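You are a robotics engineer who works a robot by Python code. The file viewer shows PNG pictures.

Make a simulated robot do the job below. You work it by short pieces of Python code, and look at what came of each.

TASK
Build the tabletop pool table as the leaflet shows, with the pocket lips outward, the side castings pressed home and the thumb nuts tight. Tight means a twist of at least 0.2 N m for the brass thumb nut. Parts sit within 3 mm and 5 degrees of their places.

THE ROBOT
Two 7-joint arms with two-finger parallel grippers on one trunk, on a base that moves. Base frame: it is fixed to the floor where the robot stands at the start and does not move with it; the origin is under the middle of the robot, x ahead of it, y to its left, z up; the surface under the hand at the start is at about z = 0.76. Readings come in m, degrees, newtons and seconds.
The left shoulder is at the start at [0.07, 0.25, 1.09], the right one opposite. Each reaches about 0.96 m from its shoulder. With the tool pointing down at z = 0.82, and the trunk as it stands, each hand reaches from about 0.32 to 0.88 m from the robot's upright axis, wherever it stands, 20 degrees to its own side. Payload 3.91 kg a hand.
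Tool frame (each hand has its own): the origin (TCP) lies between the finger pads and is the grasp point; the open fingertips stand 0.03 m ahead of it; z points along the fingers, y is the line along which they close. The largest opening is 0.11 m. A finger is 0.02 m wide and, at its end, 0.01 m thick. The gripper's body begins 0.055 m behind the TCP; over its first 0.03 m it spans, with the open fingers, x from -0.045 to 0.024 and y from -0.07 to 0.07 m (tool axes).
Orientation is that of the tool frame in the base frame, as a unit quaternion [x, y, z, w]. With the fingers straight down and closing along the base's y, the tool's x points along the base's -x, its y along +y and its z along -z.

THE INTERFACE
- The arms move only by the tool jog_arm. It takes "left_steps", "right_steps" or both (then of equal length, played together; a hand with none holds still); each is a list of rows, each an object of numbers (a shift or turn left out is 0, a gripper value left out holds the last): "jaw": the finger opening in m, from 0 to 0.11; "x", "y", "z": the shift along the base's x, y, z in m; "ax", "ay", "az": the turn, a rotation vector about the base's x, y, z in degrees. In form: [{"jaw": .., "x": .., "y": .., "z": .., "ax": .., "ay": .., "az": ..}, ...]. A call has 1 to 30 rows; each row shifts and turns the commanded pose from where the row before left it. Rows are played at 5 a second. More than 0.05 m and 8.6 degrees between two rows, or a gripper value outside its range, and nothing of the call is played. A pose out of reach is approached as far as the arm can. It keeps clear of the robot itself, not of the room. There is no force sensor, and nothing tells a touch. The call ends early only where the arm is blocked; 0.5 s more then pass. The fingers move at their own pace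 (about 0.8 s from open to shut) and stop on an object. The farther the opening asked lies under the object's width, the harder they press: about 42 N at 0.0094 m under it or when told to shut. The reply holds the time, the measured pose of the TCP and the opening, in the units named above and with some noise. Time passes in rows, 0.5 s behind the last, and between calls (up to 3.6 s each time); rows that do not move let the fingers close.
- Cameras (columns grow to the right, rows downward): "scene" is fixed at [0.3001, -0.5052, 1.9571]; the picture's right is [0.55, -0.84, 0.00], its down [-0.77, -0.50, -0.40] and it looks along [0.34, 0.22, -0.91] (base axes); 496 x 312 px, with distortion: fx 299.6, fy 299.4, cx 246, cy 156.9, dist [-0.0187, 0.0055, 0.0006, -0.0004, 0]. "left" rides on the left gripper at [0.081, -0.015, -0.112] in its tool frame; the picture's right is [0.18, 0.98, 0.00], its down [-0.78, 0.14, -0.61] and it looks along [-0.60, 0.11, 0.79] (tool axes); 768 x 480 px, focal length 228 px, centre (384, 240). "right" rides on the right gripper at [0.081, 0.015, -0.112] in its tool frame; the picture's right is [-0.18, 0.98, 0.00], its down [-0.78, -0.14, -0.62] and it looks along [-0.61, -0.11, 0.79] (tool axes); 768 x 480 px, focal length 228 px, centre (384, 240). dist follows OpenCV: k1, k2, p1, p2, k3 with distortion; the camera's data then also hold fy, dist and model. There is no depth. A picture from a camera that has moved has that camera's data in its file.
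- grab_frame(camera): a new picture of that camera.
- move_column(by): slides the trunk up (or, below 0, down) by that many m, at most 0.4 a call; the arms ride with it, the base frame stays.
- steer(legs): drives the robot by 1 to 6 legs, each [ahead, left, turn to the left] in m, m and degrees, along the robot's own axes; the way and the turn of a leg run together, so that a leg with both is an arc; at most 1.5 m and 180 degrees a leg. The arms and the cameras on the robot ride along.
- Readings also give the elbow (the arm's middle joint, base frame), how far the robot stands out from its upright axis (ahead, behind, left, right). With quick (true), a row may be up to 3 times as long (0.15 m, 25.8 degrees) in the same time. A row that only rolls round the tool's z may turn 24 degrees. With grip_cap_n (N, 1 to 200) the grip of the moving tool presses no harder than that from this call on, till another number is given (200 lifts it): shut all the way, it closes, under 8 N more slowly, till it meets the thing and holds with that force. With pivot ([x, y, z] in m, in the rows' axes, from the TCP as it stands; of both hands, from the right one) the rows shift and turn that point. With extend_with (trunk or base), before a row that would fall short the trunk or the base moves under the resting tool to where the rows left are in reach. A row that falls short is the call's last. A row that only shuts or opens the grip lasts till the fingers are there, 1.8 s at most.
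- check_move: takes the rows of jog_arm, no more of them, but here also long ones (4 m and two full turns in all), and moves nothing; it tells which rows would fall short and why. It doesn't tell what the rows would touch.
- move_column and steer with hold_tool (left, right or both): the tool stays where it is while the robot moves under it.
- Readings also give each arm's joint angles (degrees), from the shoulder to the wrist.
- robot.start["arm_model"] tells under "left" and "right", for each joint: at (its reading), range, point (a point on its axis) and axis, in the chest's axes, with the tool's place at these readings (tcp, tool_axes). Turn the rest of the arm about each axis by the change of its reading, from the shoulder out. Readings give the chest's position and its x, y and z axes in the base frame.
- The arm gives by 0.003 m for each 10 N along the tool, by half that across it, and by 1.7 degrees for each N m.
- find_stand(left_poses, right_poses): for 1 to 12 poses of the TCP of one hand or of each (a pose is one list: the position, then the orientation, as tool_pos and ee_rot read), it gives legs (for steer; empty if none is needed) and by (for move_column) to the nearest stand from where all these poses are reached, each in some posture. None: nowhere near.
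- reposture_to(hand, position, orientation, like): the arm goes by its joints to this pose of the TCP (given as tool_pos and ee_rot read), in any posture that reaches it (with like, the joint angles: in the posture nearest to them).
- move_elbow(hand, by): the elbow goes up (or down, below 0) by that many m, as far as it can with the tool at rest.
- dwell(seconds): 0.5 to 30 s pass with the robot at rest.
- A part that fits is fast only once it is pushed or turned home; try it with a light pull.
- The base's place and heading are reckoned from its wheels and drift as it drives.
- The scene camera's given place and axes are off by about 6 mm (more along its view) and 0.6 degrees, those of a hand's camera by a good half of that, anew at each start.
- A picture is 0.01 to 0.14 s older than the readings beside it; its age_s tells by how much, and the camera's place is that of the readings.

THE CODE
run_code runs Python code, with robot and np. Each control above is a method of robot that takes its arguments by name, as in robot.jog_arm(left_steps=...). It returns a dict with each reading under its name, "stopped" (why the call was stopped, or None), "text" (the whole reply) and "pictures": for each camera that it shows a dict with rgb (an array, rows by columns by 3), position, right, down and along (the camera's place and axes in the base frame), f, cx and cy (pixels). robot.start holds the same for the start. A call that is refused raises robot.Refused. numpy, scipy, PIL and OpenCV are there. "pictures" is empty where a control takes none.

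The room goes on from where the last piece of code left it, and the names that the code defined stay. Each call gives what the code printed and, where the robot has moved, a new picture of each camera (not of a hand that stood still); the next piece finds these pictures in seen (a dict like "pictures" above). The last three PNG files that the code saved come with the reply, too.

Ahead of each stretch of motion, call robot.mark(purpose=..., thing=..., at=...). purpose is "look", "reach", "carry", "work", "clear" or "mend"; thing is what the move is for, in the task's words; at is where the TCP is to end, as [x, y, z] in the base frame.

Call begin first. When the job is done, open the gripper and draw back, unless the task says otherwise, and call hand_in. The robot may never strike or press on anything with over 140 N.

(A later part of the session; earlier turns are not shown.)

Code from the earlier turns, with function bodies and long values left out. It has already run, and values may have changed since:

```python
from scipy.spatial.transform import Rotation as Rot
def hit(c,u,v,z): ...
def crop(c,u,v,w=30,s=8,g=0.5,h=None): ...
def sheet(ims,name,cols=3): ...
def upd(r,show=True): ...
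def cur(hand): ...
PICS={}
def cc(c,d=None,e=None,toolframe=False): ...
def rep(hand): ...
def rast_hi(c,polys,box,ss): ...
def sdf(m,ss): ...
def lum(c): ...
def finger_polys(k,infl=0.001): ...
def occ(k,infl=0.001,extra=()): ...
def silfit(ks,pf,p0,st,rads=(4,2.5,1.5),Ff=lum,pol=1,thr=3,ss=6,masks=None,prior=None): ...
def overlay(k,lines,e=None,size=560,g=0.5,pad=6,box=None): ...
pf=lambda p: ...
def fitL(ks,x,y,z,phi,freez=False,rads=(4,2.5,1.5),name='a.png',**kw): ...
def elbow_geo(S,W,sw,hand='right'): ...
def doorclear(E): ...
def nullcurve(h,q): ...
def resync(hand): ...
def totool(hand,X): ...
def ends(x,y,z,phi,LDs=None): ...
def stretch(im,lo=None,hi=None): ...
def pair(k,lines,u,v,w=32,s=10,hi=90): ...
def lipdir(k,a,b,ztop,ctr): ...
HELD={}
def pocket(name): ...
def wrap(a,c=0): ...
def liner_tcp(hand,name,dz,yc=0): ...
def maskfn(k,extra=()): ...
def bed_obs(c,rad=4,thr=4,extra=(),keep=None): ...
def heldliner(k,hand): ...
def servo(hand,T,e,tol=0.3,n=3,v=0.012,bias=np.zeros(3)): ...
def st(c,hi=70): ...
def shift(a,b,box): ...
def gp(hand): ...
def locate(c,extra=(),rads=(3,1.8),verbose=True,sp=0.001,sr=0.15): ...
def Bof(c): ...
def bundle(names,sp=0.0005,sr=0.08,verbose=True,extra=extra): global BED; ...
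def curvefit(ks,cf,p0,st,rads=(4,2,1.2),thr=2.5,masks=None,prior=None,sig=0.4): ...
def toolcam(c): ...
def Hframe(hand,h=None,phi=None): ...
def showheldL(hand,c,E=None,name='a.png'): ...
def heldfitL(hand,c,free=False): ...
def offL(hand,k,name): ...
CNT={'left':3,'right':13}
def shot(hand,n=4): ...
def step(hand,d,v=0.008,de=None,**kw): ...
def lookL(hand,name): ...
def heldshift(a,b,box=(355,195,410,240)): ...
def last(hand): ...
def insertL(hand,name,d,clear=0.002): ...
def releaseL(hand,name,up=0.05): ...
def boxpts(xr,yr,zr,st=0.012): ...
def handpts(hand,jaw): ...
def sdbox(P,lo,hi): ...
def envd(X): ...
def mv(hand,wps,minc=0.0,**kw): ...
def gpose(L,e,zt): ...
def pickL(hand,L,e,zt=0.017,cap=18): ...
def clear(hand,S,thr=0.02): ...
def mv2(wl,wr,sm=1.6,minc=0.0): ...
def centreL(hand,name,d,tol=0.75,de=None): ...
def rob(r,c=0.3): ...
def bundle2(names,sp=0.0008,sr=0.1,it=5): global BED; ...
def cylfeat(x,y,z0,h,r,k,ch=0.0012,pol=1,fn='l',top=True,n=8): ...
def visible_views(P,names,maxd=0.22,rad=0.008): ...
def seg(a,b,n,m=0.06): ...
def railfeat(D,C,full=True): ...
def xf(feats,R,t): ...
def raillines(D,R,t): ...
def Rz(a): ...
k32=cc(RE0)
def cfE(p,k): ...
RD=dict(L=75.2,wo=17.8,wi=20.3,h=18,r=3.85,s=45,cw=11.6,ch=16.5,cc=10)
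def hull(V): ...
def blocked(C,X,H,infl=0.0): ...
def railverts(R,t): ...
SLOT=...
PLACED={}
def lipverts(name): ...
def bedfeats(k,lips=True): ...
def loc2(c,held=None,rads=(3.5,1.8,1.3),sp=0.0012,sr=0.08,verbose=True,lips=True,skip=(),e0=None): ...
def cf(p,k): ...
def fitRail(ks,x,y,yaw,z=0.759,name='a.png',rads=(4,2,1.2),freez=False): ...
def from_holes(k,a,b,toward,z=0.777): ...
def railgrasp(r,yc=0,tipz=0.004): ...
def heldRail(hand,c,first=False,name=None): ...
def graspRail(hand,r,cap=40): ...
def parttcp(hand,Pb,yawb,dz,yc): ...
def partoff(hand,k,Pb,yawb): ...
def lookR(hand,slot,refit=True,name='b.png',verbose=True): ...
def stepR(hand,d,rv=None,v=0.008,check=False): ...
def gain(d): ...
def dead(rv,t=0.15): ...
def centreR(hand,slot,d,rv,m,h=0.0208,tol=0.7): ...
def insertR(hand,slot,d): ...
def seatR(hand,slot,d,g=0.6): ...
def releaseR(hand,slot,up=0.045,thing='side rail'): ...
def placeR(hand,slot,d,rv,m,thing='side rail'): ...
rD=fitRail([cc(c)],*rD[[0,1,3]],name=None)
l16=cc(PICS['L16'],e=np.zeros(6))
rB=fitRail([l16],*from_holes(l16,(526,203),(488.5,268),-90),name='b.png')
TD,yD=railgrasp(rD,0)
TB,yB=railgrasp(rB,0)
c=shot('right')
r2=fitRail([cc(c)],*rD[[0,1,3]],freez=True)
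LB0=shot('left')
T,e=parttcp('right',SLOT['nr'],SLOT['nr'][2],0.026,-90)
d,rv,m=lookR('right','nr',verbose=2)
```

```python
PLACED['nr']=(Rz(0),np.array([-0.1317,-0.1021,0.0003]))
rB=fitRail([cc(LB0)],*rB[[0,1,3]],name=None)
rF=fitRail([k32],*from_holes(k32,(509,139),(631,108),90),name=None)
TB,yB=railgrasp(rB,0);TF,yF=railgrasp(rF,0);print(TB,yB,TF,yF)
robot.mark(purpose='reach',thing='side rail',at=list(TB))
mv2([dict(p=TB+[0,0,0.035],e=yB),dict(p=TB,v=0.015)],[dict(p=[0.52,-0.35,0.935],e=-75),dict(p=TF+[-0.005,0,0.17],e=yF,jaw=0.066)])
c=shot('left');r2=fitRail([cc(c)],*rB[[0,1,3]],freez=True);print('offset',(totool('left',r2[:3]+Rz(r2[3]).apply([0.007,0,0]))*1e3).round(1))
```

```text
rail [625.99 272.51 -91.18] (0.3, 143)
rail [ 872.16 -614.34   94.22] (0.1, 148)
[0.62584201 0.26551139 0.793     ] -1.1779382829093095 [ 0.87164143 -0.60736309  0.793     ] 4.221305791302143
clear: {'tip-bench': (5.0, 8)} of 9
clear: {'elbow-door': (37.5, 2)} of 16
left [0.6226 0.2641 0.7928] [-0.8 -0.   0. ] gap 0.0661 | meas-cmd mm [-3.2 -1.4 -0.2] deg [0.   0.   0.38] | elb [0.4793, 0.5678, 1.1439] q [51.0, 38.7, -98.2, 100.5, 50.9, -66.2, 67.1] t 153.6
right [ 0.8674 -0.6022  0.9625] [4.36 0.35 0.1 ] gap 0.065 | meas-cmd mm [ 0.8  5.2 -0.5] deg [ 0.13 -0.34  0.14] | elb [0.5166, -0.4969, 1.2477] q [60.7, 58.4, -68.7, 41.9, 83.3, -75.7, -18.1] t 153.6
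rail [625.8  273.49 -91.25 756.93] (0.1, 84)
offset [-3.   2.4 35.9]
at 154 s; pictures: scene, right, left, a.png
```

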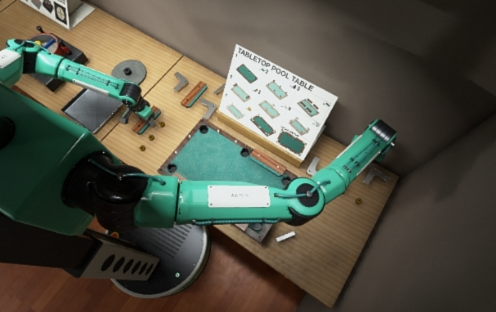

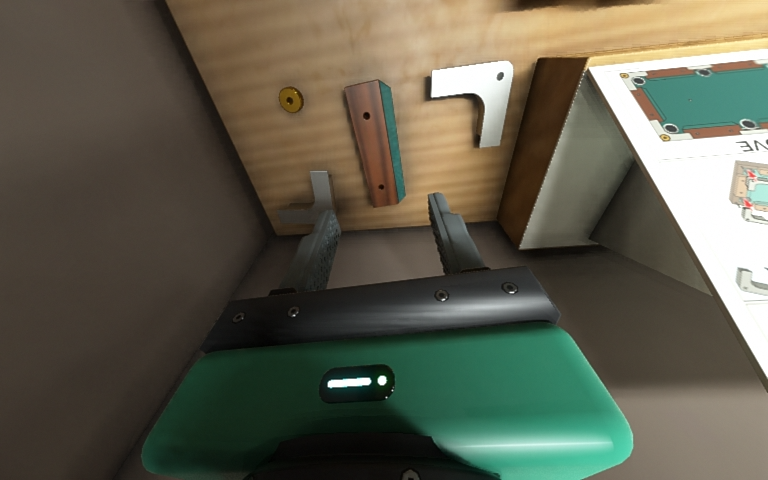

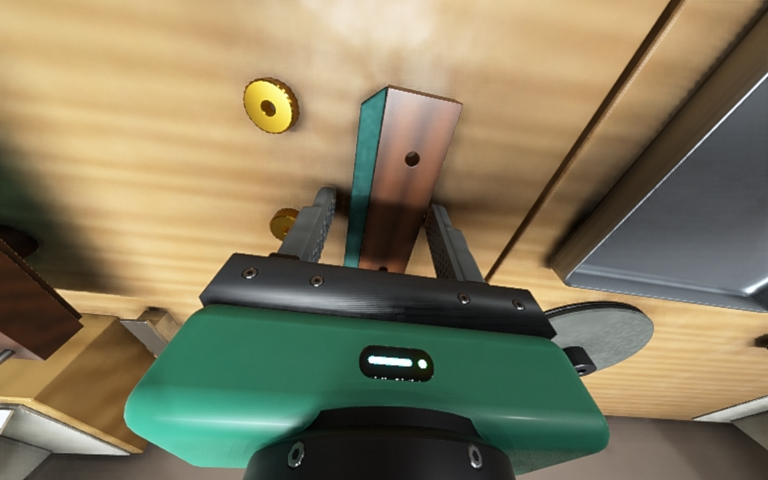

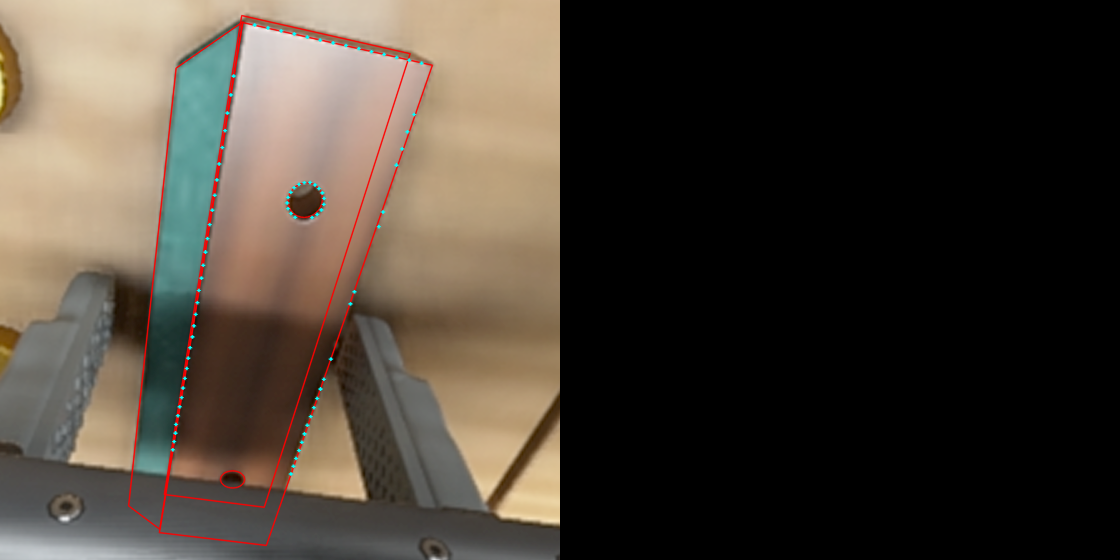

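```python
RF0=shot('right')
graspRail('left',r2)
T,e=parttcp('left',SLOT['fl'],SLOT['fl'][2],0.026,-90);print(T,e)
robot.mark(purpose='carry',thing='side rail',at=list(T-[0,0,0.026]))
mv('left',[dict(d=[0,0,0.04],v=0.025),dict(p=[0.635,0.20,0.915],e=-12),dict(p=[0.69,0.0,0.925],e=-70),dict(p=T+[-0.004,0.01,0.028],e=e),dict(p=T+[0,0,0.018],v=0.02),dict(p=T,v=0.012)])
d,rv,m=lookR('left','fl',verbose=2)
```

```text
left [0.623  0.2641 0.793 ] [-0.8   0.   -0.11] gap 0.0491 | meas-cmd mm [-2.8 -1.4  0. ] deg [-0.11  0.    0.38] | elb [0.4781, 0.5675, 1.1441] q [51.0, 38.8, -98.1, 100.5, 51.1, -66.1, 67.0] t 154.5
rail in hand [-2.99  7.13 36.82] change [-0.32  0.13  0.76  0.02 -0.02 -0.2 ] (0.1, 79)
[ 0.72300204 -0.10792826  0.89085832] [-91.    -0.02  -0.1 ]
clear: {'tip-bench': (5.0, 0)} of 20
left [ 0.7243 -0.1084  0.8905] [-91.3    0.08  -0.24] gap 0.0491 | meas-cmd mm [ 1.3 -0.5 -0.4] deg [-0.1   0.14 -0.3 ] | elb [0.6047, 0.2305, 1.1904] q [65.7, -13.5, -101.7, 60.5, 71.6, -73.7, -16.9] t 158.8
rail in hand [-2.83  7.01 35.96] change [ 0.16 -0.12 -0.86 -0.01  0.34  0.06] (0.13, 74)
loc 125 [-0.05  0.    0.01] [-0.11  0.87  0.64] sd [0.15 0.16 0.3 ] mad 0.37 {'cloth': (26, 0.25), 'frame': (6, 0.79), 'nl': (39, 0.11), 'nr': (54, 0.42)}
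rail-slot [ 0.96  0.43 27.13] rot [ 0.19  0.13 -0.34] holes [[0.69, 0.44, 26.98], [1.23, 0.43, 27.28]]
at 159 s; pictures: scene, left, a.png, b.png
```

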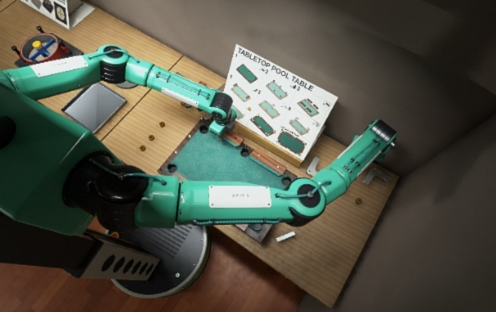

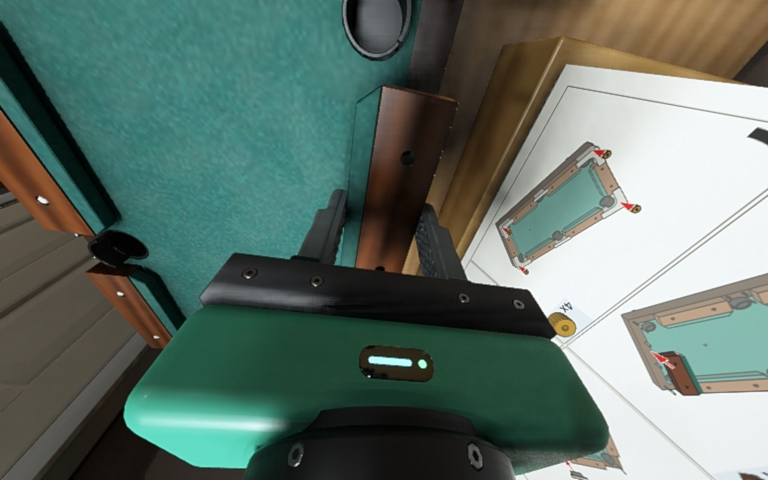

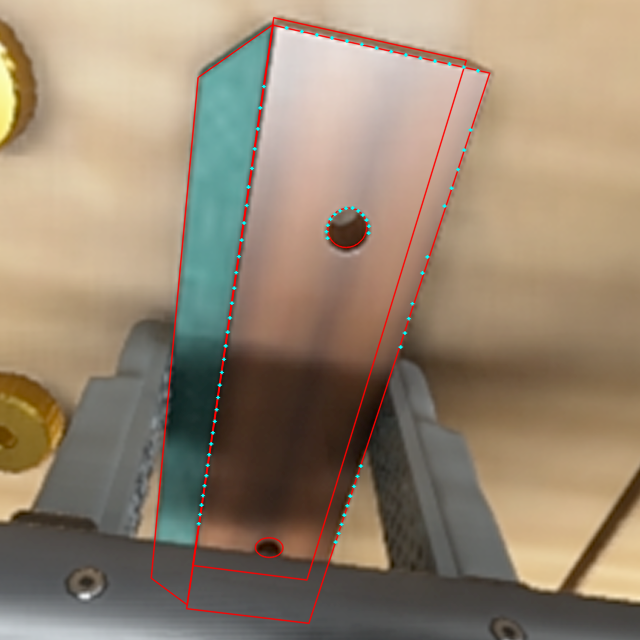

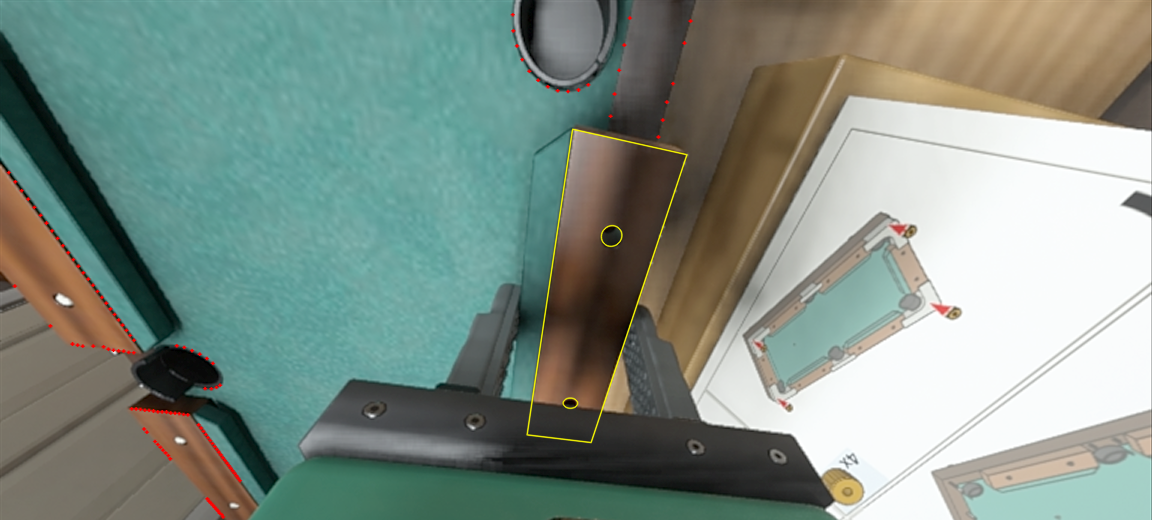

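```python
own,r,X=last('left')['res'];print(r[own=='frame'].round(2),r[own=='cloth'].round(2))
placeR('left','fl',d,rv,m)
```

```text
[0.77 0.61 0.06 0.82 1.08 1.11] [-0.96 -0.9  -0.43 -0.33 -0.27  0.05  0.25  0.04  0.09 -0.25 -0.24  1.07  0.84  0.75  0.71  0.29  0.14  0.02  0.11  0.57  1.01  0.07 -0.22 -0.22 -0.1   0.07]
left [ 0.7236 -0.1087  0.884 ] [-90.73   0.    -0.32] gap 0.0491 | meas-cmd mm [ 0.   0.  -0.2] deg [0.23 0.08 0.3 ] | elb [0.6068, 0.2289, 1.1858] q [65.1, -13.8, -101.8, 59.5, 71.4, -73.4, -17.0] t 159.6
rail in hand [-2.7   6.99 35.63] change [ 0.12 -0.02 -0.33  0.    0.27  0.01] (0.11, 74)
loc 124 [-0.04 -0.01 -0.01] [0.92 1.31 1.52] sd [0.15 0.16 0.31] mad 0.40 
rail-slot [ 1.26  0.83 21.83] rot [0.56 0.2  0.2 ] holes [[1.42, 0.82, 21.39], [1.1, 0.83, 22.27]]
left [ 0.7221 -0.1089  0.8843] [-90.65   0.57  -0.08] gap 0.0491 | meas-cmd mm [-0.6  0.4  1.8] deg [-0.12 -0.07  0.24] | elb [0.6034, 0.2309, 1.1892] q [65.0, -13.5, -101.8, 60.2, 71.1, -73.0, -16.5] t 160.1
rail in hand [-2.65  6.98 35.64] change [ 0.05 -0.    0.01  0.02  0.14 -0.02] (0.13, 73)
loc 127 [-0.01 -0.    0.02] [0.8  1.52 0.88] sd [0.15 0.15 0.31] mad 0.32 
rail-slot [-0.22  0.56 21.53] rot [ 0.16 -0.01  0.32] holes [[0.04, 0.56, 21.4], [-0.47, 0.57, 21.66]]
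left [ 0.7227 -0.108   0.8807] [-91.3    0.89   0.09] gap 0.0491 | meas-cmd mm [ 0.4  1.3 -2.4] deg [-0.19 -0.17 -0.38] | elb [0.6025, 0.2296, 1.1833] q [64.8, -13.3, -101.9, 60.3, 70.8, -72.5, -17.0] t 161.0
rail in hand [-2.57  7.   35.8 ] change [ 0.08  0.02  0.16  0.02  0.08 -0.06] (0.15, 73)
loc 112 [0.01 0.03 0.08] [0.28 1.21 1.36] sd [0.14 0.15 0.31] mad 0.25 
rail-slot [-0.07  0.97 18.29] rot [-0.06 -0.11 -0.19] holes [[-0.22, 0.97, 18.33], [0.08, 0.96, 18.24]]
Traceback (most recent call last):
  File "code78", line 3, in <module>
    placeR('left','fl',d,rv,m)
    ~~~~~~^^^^^^^^^^^^^^^^^^^^
  File "code72", line 4, in placeR
    assert m<0.95
           ^^^^^^
AssertionError
at 161 s; pictures: scene, left, b.png
```

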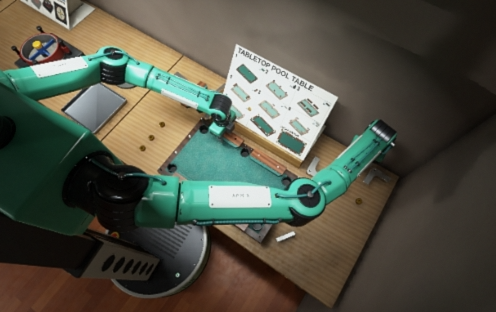

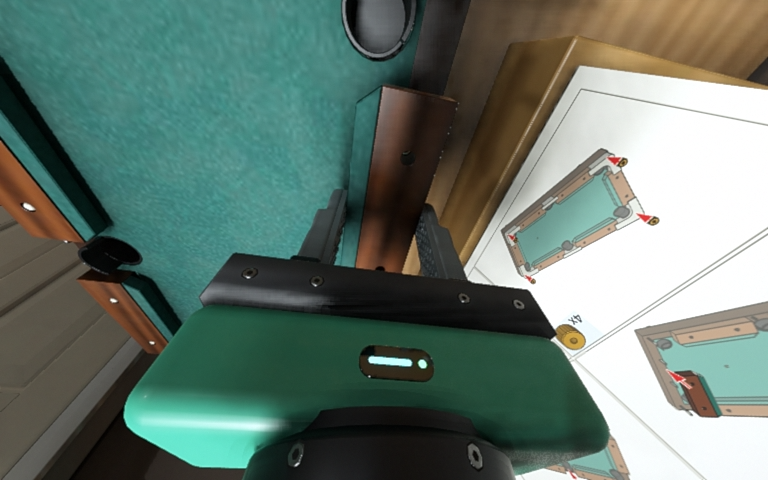

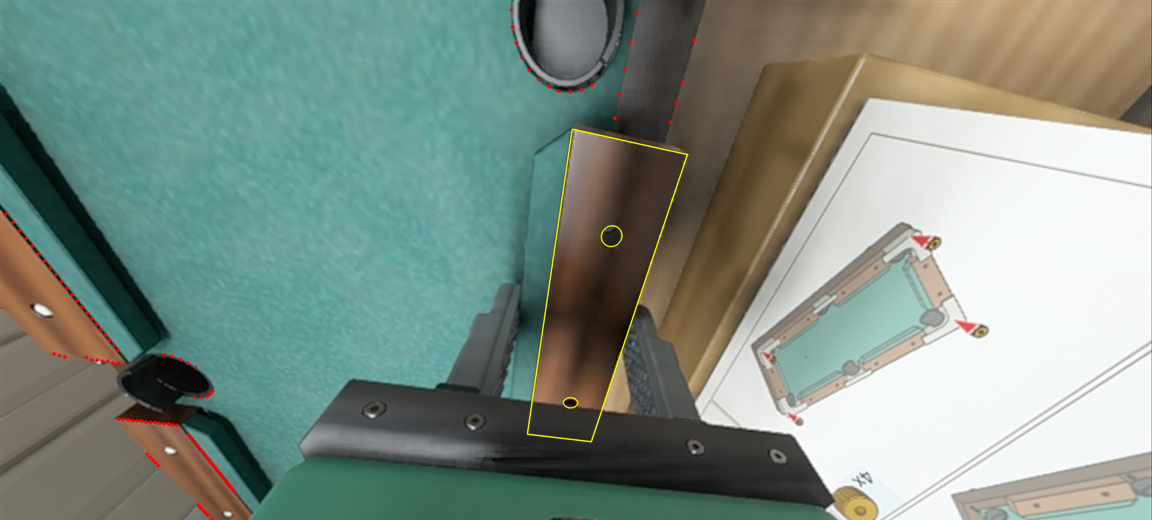

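```python
n=CNT['left'];g0=PICS['L%d'%(n-4)];g1=last('left');print(g0['gap'],g0['tool'][0])
sheet([crop(g,420,95,22,8,0.6) for g in(g0,g1)]+[crop(g,408,158,22,8,0.6) for g in(g0,g1)]+[crop(g,381,262,22,8,0.6) for g in(g0,g1)],'a.png',2)
```

```text
0.0491 [0.623  0.2641 0.793 ]
at 161 s; pictures: a.png
```

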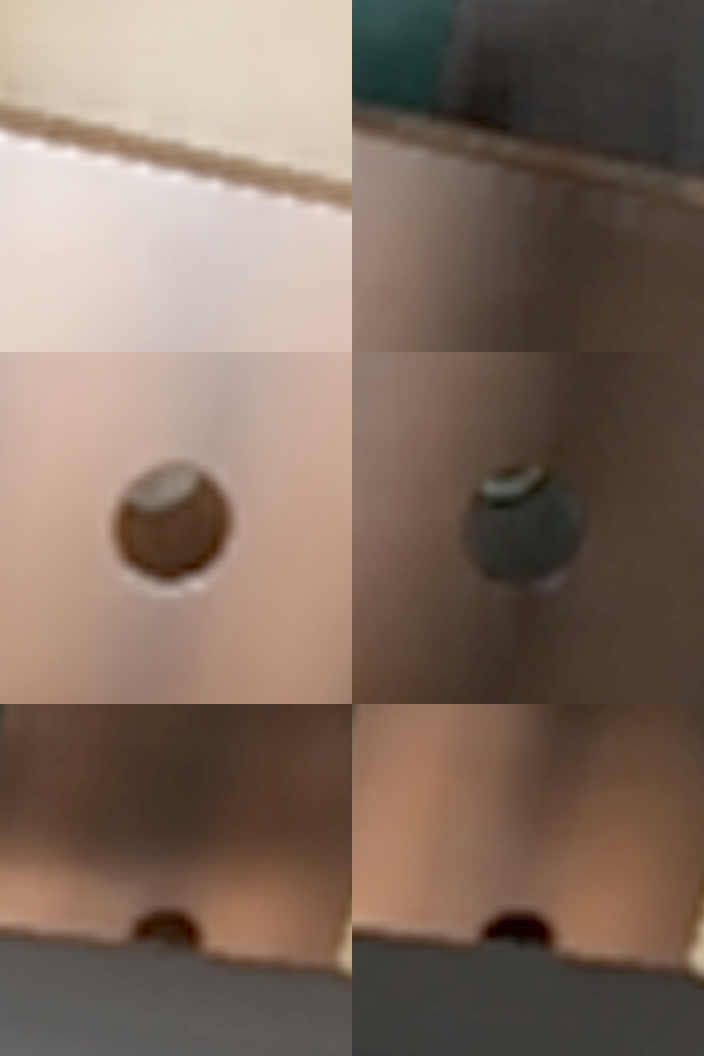

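```python
def heldRail(hand,c,first=False,name=None):
    k=toolcam(c);H=HELD[hand];R0_,t0=(H['R'],H['t']) if first else H['anchor']
    def un(p): return Rot.from_rotvec(np.radians(p[3:6]))*R0_,t0+p[:3]/1e3
    def cf(p,k):
        R,t=un(p);return xf([f for f in railfeat(RD,R.inv().apply(k['position']-t),False) if abs(f[0][0,2]-RD['h']/1e3)<1e-6],R,t)
    p,e,E=curvefit([k],cf,np.zeros(6),[.1,.1,.1,.05,.05,.05],rads=(3,1.5,1.2),thr=2.5,prior=lambda p:[p[3]/0.1,p[4]/0.1,p[2]/(0.6 if first else 0.25)])
    H['R'],H['t']=un(p);print('rail in hand',(H['t']*1e3).round(2),'change',p.round(2),e)
    if first: H['anchor']=(H['R'],H['t'].copy())
    if name: sheet([overlay(k,raillines(RD,H['R'],H['t']),E[0],size=640,g=0.7)],name,1)
p,R=cc(g0)['tp'];HELD['left']=dict(R=R.inv()*Rz(-91.0),t=np.array([-0.003,0.0071,0.0362]));heldRail('left',g0,True)
d,rv,m=lookR('left','fl')
```

```text
rail in hand [-2.99  7.13 36.76] change [ 0.01  0.03  0.56  0.01 -0.02  0.05] (0.1, 79)
rail in hand [-2.91  7.06 36.53] change [ 0.07 -0.07 -0.24 -0.01  0.03  0.  ] (0.1, 67)
loc 108 [0.   0.05 0.07] [0.24 1.19 1.28] sd [0.14 0.15 0.31] mad 0.21 
rail-slot [-0.06  0.59 17.48] rot [-0.88 -0.15 -0.23] holes [[-0.24, 0.6, 18.17], [0.12, 0.58, 16.79]]
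at 161 s; pictures: b.png
```

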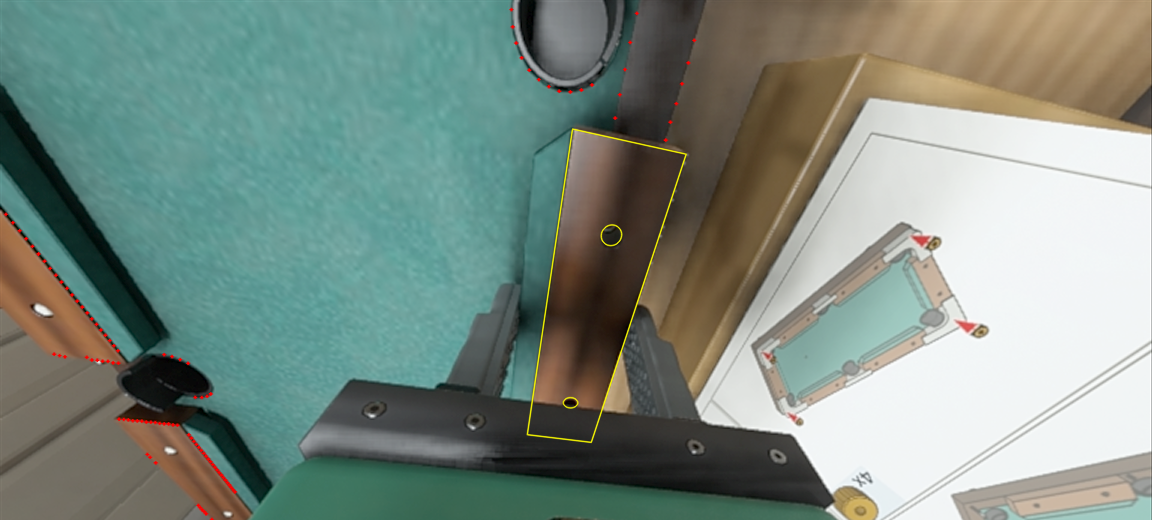

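```python
def stepP(hand,d,rv,v=0.006):
    """step of the held part's origin by d, turning about it by rv"""
    p,R=cur(hand);o=R.apply(HELD[hand]['t']);return stepR(hand,np.array(d)+o-Rot.from_rotvec(np.radians(rv)).apply(o),rv,v)
stepP('left',[0,-0.0005,-0.0075],-0.9*rv,0.004)
d,rv,m=lookR('left','fl')
assert d[2]<0.0125 and abs(rv[:2]).max()<1.2
d,rv,m=seatR('left','fl',d)
assert d[2]<0.0012
releaseR('left','fl')
```

```text
left [ 0.7227 -0.1094  0.8746] [-91.21   0.17  -0.32] gap 0.0491 | meas-cmd mm [-0.1 -0.4  1.3] deg [-0.06  0.26 -0.12] | elb [0.5995, 0.2268, 1.1804] q [64.2, -14.0, -102.1, 58.6, 70.9, -72.6, -17.8] t 161.7
rail in hand [-2.95  7.07 36.57] change [ 0.03 -0.06 -0.19 -0.01  0.02 -0.  ] (0.12, 68)
loc 111 [-0.1   0.02  0.03] [0.88 1.77 1.62] sd [0.14 0.16 0.31] mad 0.33 
rail-slot [ 0.34  0.14 11.59] rot [-0.26  0.23 -0.18] holes [[0.2, 0.14, 11.79], [0.48, 0.14, 11.38]]
left [ 0.7229 -0.109   0.864 ] [-91.13   0.08  -0.08] gap 0.0491 | meas-cmd mm [0.4 0.5 2.2] deg [ 0.08 -0.24  0.08] | elb [0.599, 0.2208, 1.1749] q [63.1, -14.7, -102.5, 56.5, 70.3, -71.8, -18.6] t 162.8
rail in hand [-2.96  7.05 36.53] change [ 0.03 -0.08 -0.24 -0.01  0.02  0.01] (0.1, 66)
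loc 100 [-0.04 -0.01  0.04] [0.59 1.3  0.83] sd [0.14 0.13 0.32] mad 0.30 
rail-slot [0.42 0.16 0.27] rot [-0.13 -0.04 -0.1 ] holes [[0.34, 0.16, 0.37], [0.5, 0.16, 0.17]]
left [ 0.7233 -0.1088  0.9041] [-91.13   0.08  -0.08] gap 0.0632 | meas-cmd mm [ 0.8  0.7 -2.7] deg [ 0.08 -0.24  0.08] | elb [0.6087, 0.2308, 1.1978] q [67.0, -13.1, -101.1, 62.4, 72.2, -74.9, -15.9] t 164.7
loc 129 [-0.03  0.02  0.02] [0.33 1.32 2.69] sd [0.17 0.17 0.3 ] mad 0.28 
rail [132.02 102.33 179.79   2.09] (0.18, 133)
off [0.22 0.33 2.09] -0.21
at 165 s; pictures: scene, left, b.png, a.png
```

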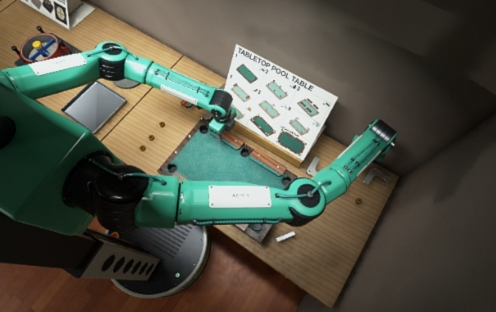

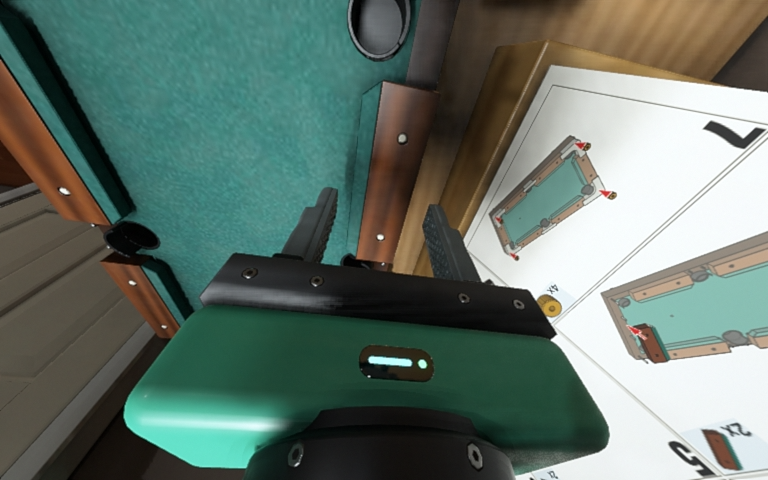

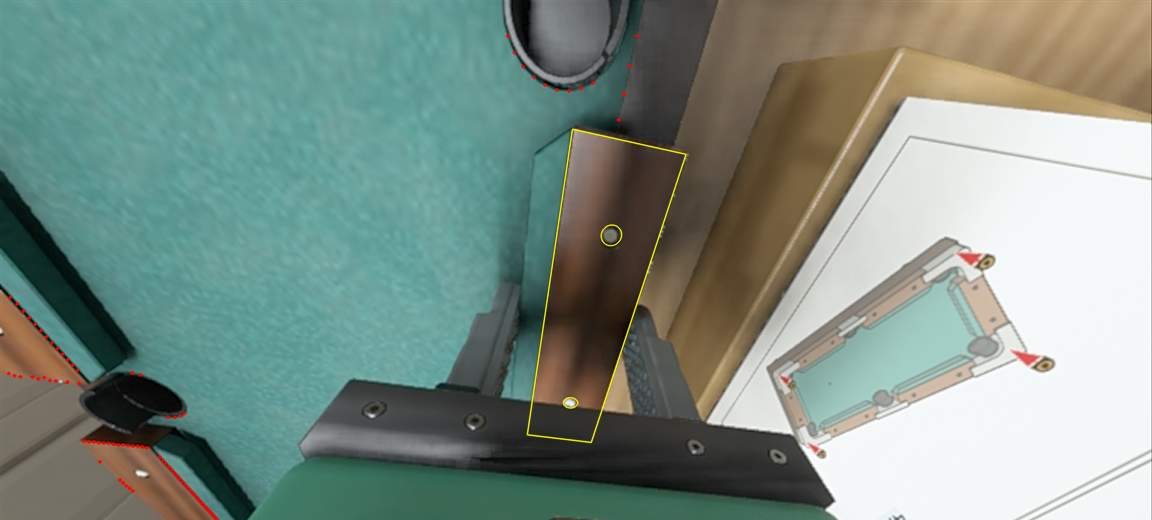

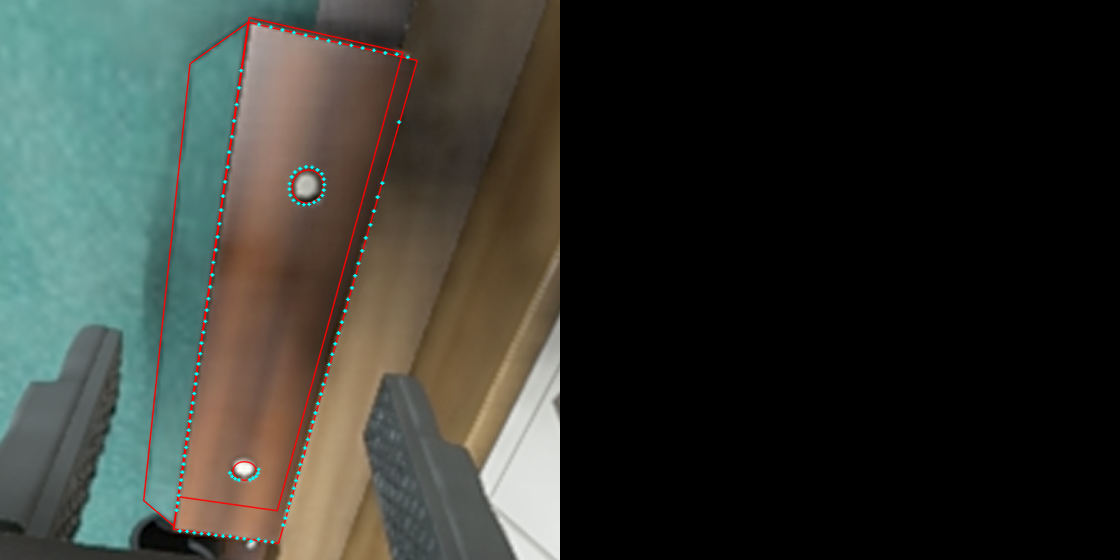

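```python
PLACED['fl']=(Rz(180),np.array([0.132,0.1022,0.0003]))
l10=cc(PICS['L10']);rC=fitRail([l10],*from_holes(l10,(228,40),(133,108),-90),name='b.png')
TC,yC=railgrasp(rC,0);print(TC,yC)
robot.mark(purpose='reach',thing='end rail',at=list(TF))
mv('left',[dict(p=[0.735,-0.03,0.935],e=-70),dict(p=[0.80,0.12,0.96],e=-15),dict(p=TC+[0,0,0.172],e=yC,jaw=0.066)])
upd(robot.move_column(by=-0.125),False);rep('left');rep('right')
c=shot('right');rF=fitRail([cc(c)],*rF[[0,1,3]],name='a.png')
LC0=shot('left');rC=fitRail([cc(LC0)],*rC[[0,1,3]],name='c.png')
```

```text
rail [855.36 176.3  -90.84] (0.46, 99)
[0.85525635 0.16930013 0.793     ] -0.8373753234316439
clear: {} of 15
left [0.8548 0.1691 0.9677] [-0.8  -0.23 -0.  ] gap 0.0653 | meas-cmd mm [-0.5 -0.2  2.7] deg [0.   0.23 0.04] | elb [0.6031, 0.442, 1.2247] q [70.6, 17.2, -87.9, 72.1, 73.4, -80.8, 50.4] t 168.0
left [0.854  0.1686 0.845 ] [-0.8  -0.11 -0.  ] gap 0.0653 | meas-cmd mm [  -1.3   -0.7 -120. ] deg [0.   0.11 0.04] | elb [0.608, 0.4451, 1.103] q [71.0, 17.2, -88.4, 72.1, 73.8, -80.5, 50.4] t 170.1
right [ 0.8659 -0.6029  0.8384] [4.24 0.23 0.11] gap 0.065 | meas-cmd mm [  -0.7    4.5 -124.6] deg [ 0.12 -0.22  0.02] | elb [0.5192, -0.4978, 1.1221] q [60.8, 58.3, -69.2, 41.8, 83.5, -75.6, -18.0] t 170.1
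rail [ 872.67 -614.28   94.24] (0.12, 138)
rail [855.99 173.87 -91.38] (0.12, 144)
at 170 s; pictures: scene, right, left, b.png, a.png, c.png
```

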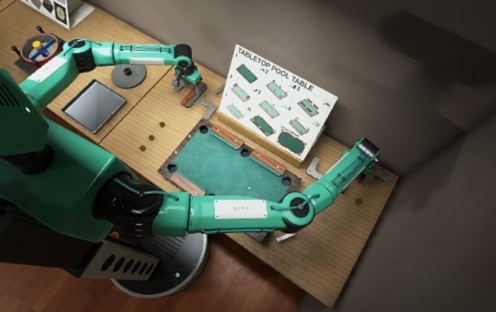

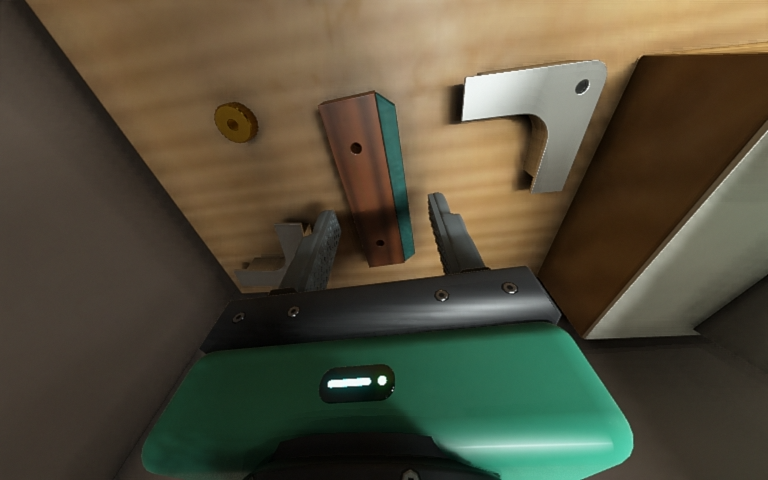

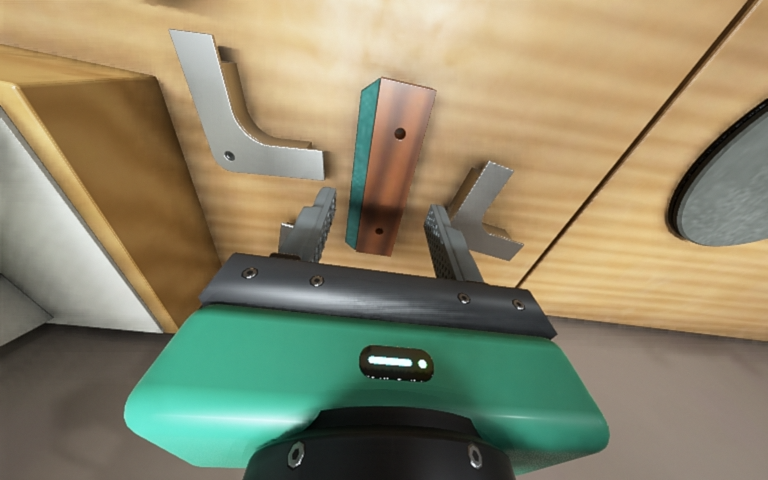

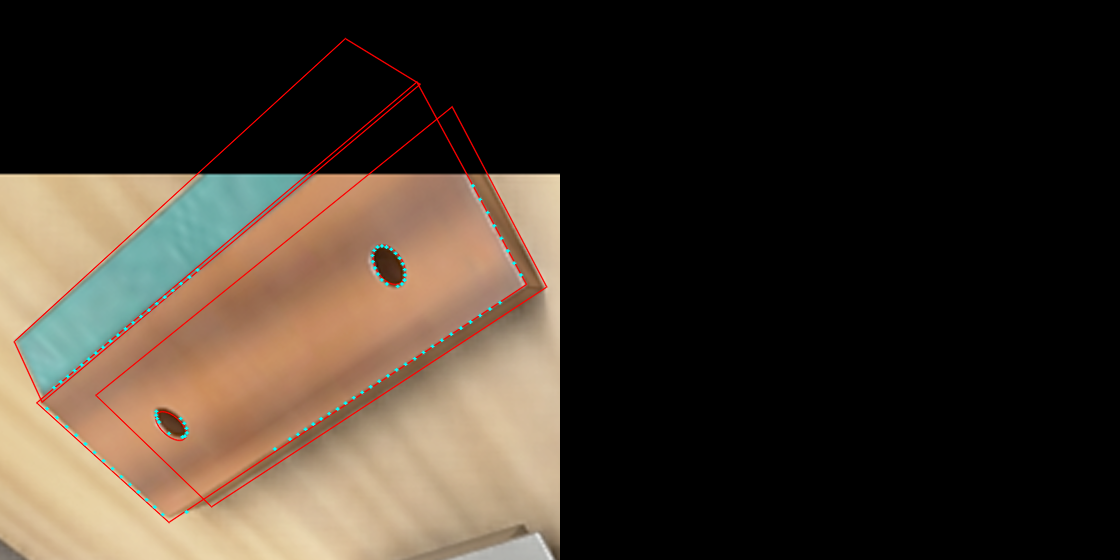

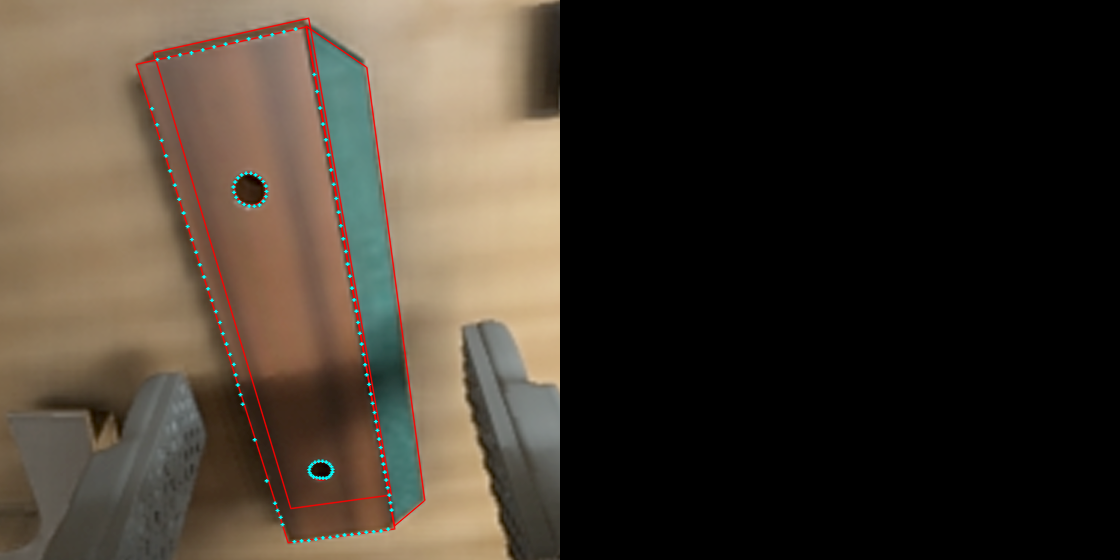

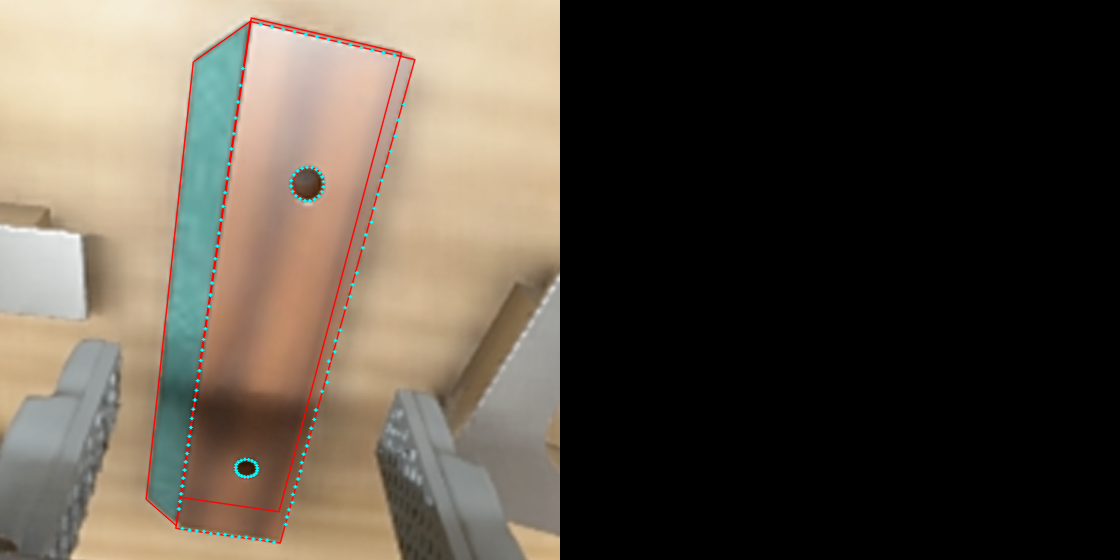

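```python
print(hit(cc(LC0),324,152,0.781),hit(cc(LC0),324,178,0.781),hit(cc(LC0),452,222,0.781),hit(cc(last('right')),463,120,0.781))
TF,yF=railgrasp(rF,0);TF+=Rz(yF).apply([0.002,0,0])
mv('right',[dict(p=TF+[0,0,0.025],e=yF,v=0.02),dict(p=TF,v=0.015)])
c=shot('right');r2=fitRail([cc(c)],*rF[[0,1,3]],freez=True,name=None);o=totool('right',r2[:3]+Rz(r2[3]).apply([0.007,0,0]))*1e3;print('offset',o.round(1))
assert abs(o[1])<4 and abs(o[0])<6 and 31<o[2]<38
graspRail('right',r2)
T,e=parttcp('right',SLOT['r'],SLOT['r'][2],0.026,0);print(T,e)
robot.mark(purpose='carry',thing='end rail',at=list(T-[0,0,0.026]))
mv('right',[dict(d=[-0.003,0,0.04],v=0.025),dict(p=[0.78,-0.575,0.90]),dict(p=[0.62,-0.50,0.92],e=e),dict(p=T+[0,-0.004,0.026],e=e),dict(p=T+[0,0,0.016],v=0.02),dict(p=T,v=0.012)])
d,rv,m=lookR('right','r',verbose=2)
```

```text
[0.83234057 0.12071043 0.781     ] [0.85308093 0.12082302 0.781     ] [0.87690352 0.23757411 0.781     ] [ 0.81709035 -0.54392887  0.781     ]
clear: {'tip-bench': (5.0, 5)} of 6
right [ 0.8741 -0.6083  0.7917] [ 4.24 -0.34  0.13] gap 0.065 | meas-cmd mm [-0.  -1.1 -1.3] deg [ 0.1   0.35 -0.  ] | elb [0.5478, -0.4628, 1.1008] q [59.8, 50.8, -68.2, 27.9, 83.1, -72.5, -24.9] t 172.1
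rail [ 871.64 -615.57   94.26  758.38] (0.24, 97)
offset [ 2.8 -0.1 33.3]
right [ 0.8745 -0.6084  0.7916] [ 4.24 -0.34  0.24] gap 0.049 | meas-cmd mm [ 0.4 -1.2 -1.4] deg [ 0.22  0.35 -0.  ] | elb [0.5492, -0.4626, 1.0997] q [59.9, 50.6, -68.1, 27.4, 83.1, -72.6, -25.2] t 173.1
rail in hand [ 2.56 -7.31 33.03] change [-0.63  0.19 -0.18 -0.03 -0.09  0.04] (0.16, 91)
[ 0.59396114 -0.43476928  0.88706895] [-1.22 -0.42  0.21]
clear: {'tip-bench': (3.5, 0), 'elbow-door': (36.7, 12)} of 16
right [ 0.5928 -0.4344  0.8878] [-1.03 -0.34 -0.12] gap 0.049 | meas-cmd mm [-1.2  0.4  0.7] deg [-0.33 -0.07  0.19] | elb [0.3039, -0.5871, 1.2565] q [44.9, 98.1, -74.3, 121.1, 79.3, -62.4, 32.2] t 177.1
rail in hand [ 1.41 -7.31 33.89] change [-1.15 -0.01  0.86 -0.04  0.1  -0.05] (0.17, 112)
loc 114 [ 0.08 -0.05 -0.07] [-0.6   0.76  0.81] sd [0.15 0.13 0.29] mad 0.40 {'cloth': (28, 0.22), 'frame': (8, 0.48), 'spot': (12, 0.65), 'fr': (32, 0.31), 'fl': (34, 0.43)}
rail-slot [-0.53  0.94 26.7 ] rot [-0.21 -0.03  0.17] holes [[-0.54, 0.81, 26.67], [-0.53, 1.08, 26.73]]
at 177 s; pictures: scene, right, a.png, b.png
```

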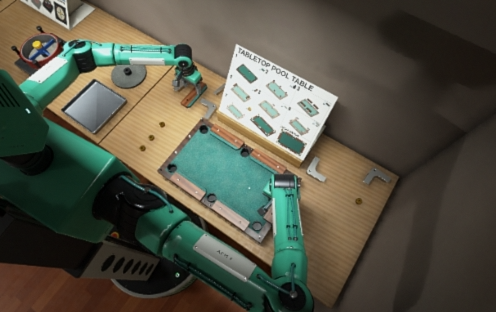

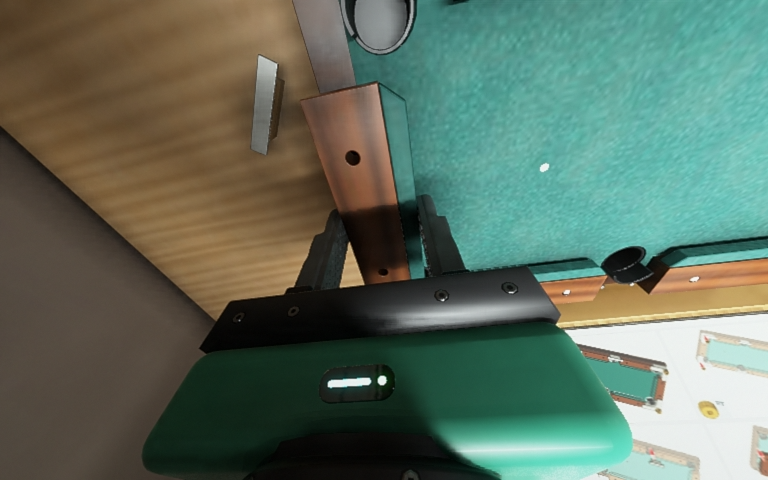

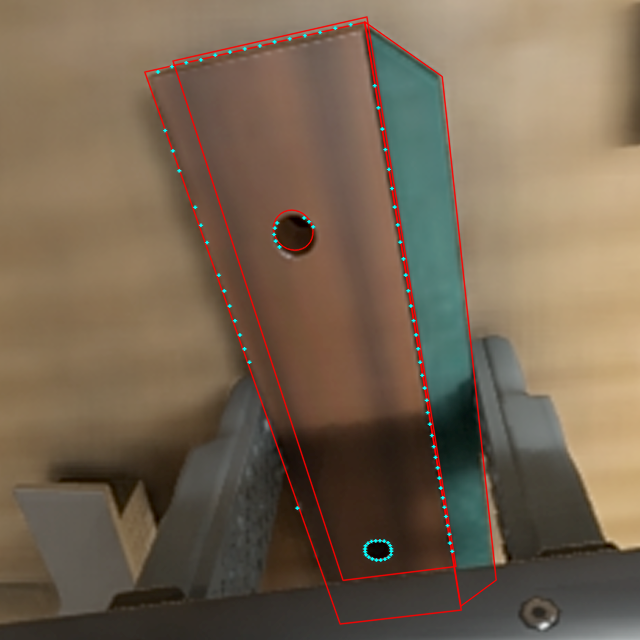

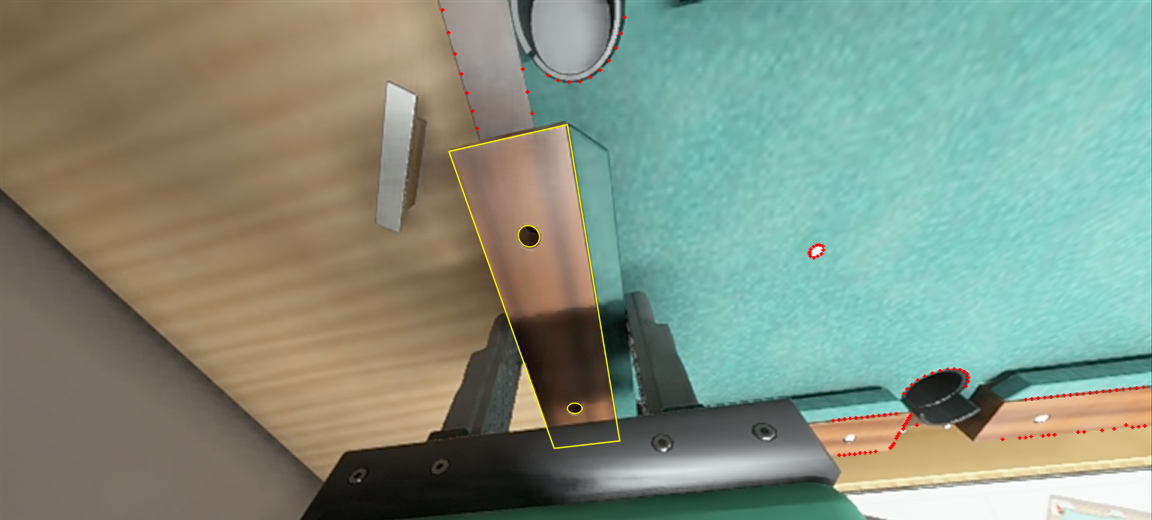

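```python
for n in PLACED: PLACED[n][1][2]=0.0
c=last('right');heldRail('right',c,True)
for dz in(-0.001,0,0.001):
    for n in PLACED: PLACED[n][1][2]=dz
    k=loc2(c,[railverts(HELD['right']['R'],HELD['right']['t'])],verbose=2)
for n in PLACED: PLACED[n][1][2]=0.0
def centreR(hand,slot,d,rv,m,h=0.0215,tol=0.9):
    for i in range(3):
        if i and m<tol: break
        g=gain(d);stepP(hand,[-g*d[0],-g*d[1],h-d[2] if i==0 else min(0,h-0.0005-d[2])],dead(rv,0.25),0.008);d,rv,m=lookR(hand,slot)
    return d,rv,m
def placeR(hand,slot,d,rv,m,thing='side rail'):
    d,rv,m=centreR(hand,slot,d,rv,m)
    assert m<1.1
    d,rv,m=insertR(hand,slot,d)
    assert d[2]<0.0128 and abs(rv[:2]).max()<1.2
    d,rv,m=seatR(hand,slot,d)
    assert d[2]<0.0012
    releaseR(hand,slot,thing=thing)
d,rv,m=lookR('right','r')
placeR('right','r',d,rv,m,'end rail')
```

```text
rail in hand [ 1.38 -7.33 34.13] change [-0.04 -0.02  0.24 -0.03  0.03 -0.  ] (0.13, 112)
loc 125 [ 0.08 -0.05 -0.  ] [-0.58  0.86  0.32] sd [0.14 0.12 0.26] mad 0.27 {'cloth': (28, 0.11), 'frame': (9, 0.37), 'spot': (12, 0.41), 'fr': (31, 0.59), 'fl': (45, 0.69)}
loc 114 [ 0.09 -0.05 -0.07] [-0.6   0.74  0.58] sd [0.14 0.12 0.28] mad 0.32 {'cloth': (28, 0.16), 'frame': (8, 0.42), 'spot': (12, 0.49), 'fr': (33, 0.25), 'fl': (33, 0.45)}
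loc 100 [ 0.05 -0.01 -0.11] [-0.52  0.82  1.78] sd [0.16 0.15 0.31] mad 0.40 {'cloth': (22, 0.41), 'frame': (8, 0.83), 'spot': (4, 0.73), 'fr': (33, 0.28), 'fl': (33, 0.36)}
rail in hand [ 1.38 -7.32 34.13] change [ 0.01  0.01 -0.   -0.03  0.02  0.  ] (0.14, 111)
loc 114 [ 0.08 -0.04 -0.07] [-0.58  0.76  0.6 ] sd [0.14 0.12 0.28] mad 0.31 
rail-slot [-0.49  0.94 26.26] rot [-0.15  0.03  0.18] holes [[-0.49, 0.8, 26.27], [-0.49, 1.08, 26.24]]
right [ 0.5928 -0.4352  0.883 ] [-1.03 -0.34 -0.12] gap 0.049 | meas-cmd mm [-0.4 -0.1 -0. ] deg [ 0.  0. -0.] | elb [0.3038, -0.589, 1.2561] q [44.5, 97.6, -74.6, 120.4, 78.9, -61.9, 32.2] t 177.8
rail in hand [ 1.38 -7.34 34.14] change [ 0.01 -0.    0.   -0.03  0.03  0.02] (0.13, 112)
loc 113 [ 0.03 -0.03 -0.07] [ 0.67  0.57 -0.64] sd [0.13 0.12 0.27] mad 0.33 
rail-slot [ 0.76 -0.1  20.22] rot [-0.21  0.04  0.17] holes [[0.76, -0.23, 20.24], [0.76, 0.03, 20.19]]
right [ 0.5942 -0.434   0.8724] [-1.15 -0.34 -0.  ] gap 0.049 | meas-cmd mm [ 1.9  1.1 -0.4] deg [ 0.12  0.   -0.12] | elb [0.3083, -0.5825, 1.2523] q [43.8, 96.7, -75.2, 119.8, 77.8, -61.0, 32.9] t 179.0
rail in hand [ 1.43 -7.34 34.17] change [ 0.06 -0.01  0.03 -0.02 -0.02  0.  ] (0.15, 103)
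loc 96 [ 0.02 -0.   -0.14] [-1.6  -0.65 -0.82] sd [0.14 0.1  0.24] mad 0.26 
rail-slot [-0.21 -0.06  9.4 ] rot [-0.11  0.03 -0.01] holes [[-0.21, -0.05, 9.41], [-0.21, -0.06, 9.38]]
right [ 0.5932 -0.4356  0.8619] [-1.15 -0.34 -0.  ] gap 0.049 | meas-cmd mm [-1.1 -1.6  0.1] deg [-0.  0.  0.] | elb [0.3108, -0.5811, 1.2439] q [43.1, 96.0, -75.8, 119.1, 77.0, -59.8, 33.0] t 179.9
rail in hand [ 1.48 -7.32 34.  ] change [ 0.1   0.01 -0.14 -0.02 -0.07 -0.03] (0.22, 94)
loc 96 [ 0.06 -0.05 -0.06] [-0.73  0.86  0.2 ] sd [0.11 0.1  0.23] mad 0.27 
rail-slot [-0.35 -0.1   0.07] rot [-0.07 -0.08  0.1 ] holes [[-0.35, -0.18, 0.01], [-0.34, -0.02, 0.13]]
right [ 0.5949 -0.4344  0.9072] [-1.15 -0.34 -0.  ] gap 0.0633 | meas-cmd mm [ 0.6 -0.4  0.4] deg [-0.  0.  0.] | elb [0.2935, -0.5829, 1.2638] q [45.3, 99.3, -71.9, 121.7, 81.5, -64.6, 31.3] t 181.5
loc 139 [ 0.06 -0.02 -0.02] [-0.92 -0.09 -0.21] sd [0.16 0.13 0.26] mad 0.29 
rail [  -0.25 -231.54   90.03    0.49] (0.16, 139)
off [-0.25  0.26  0.49] 0.03
at 181 s; pictures: scene, right, b.png, a.png
```

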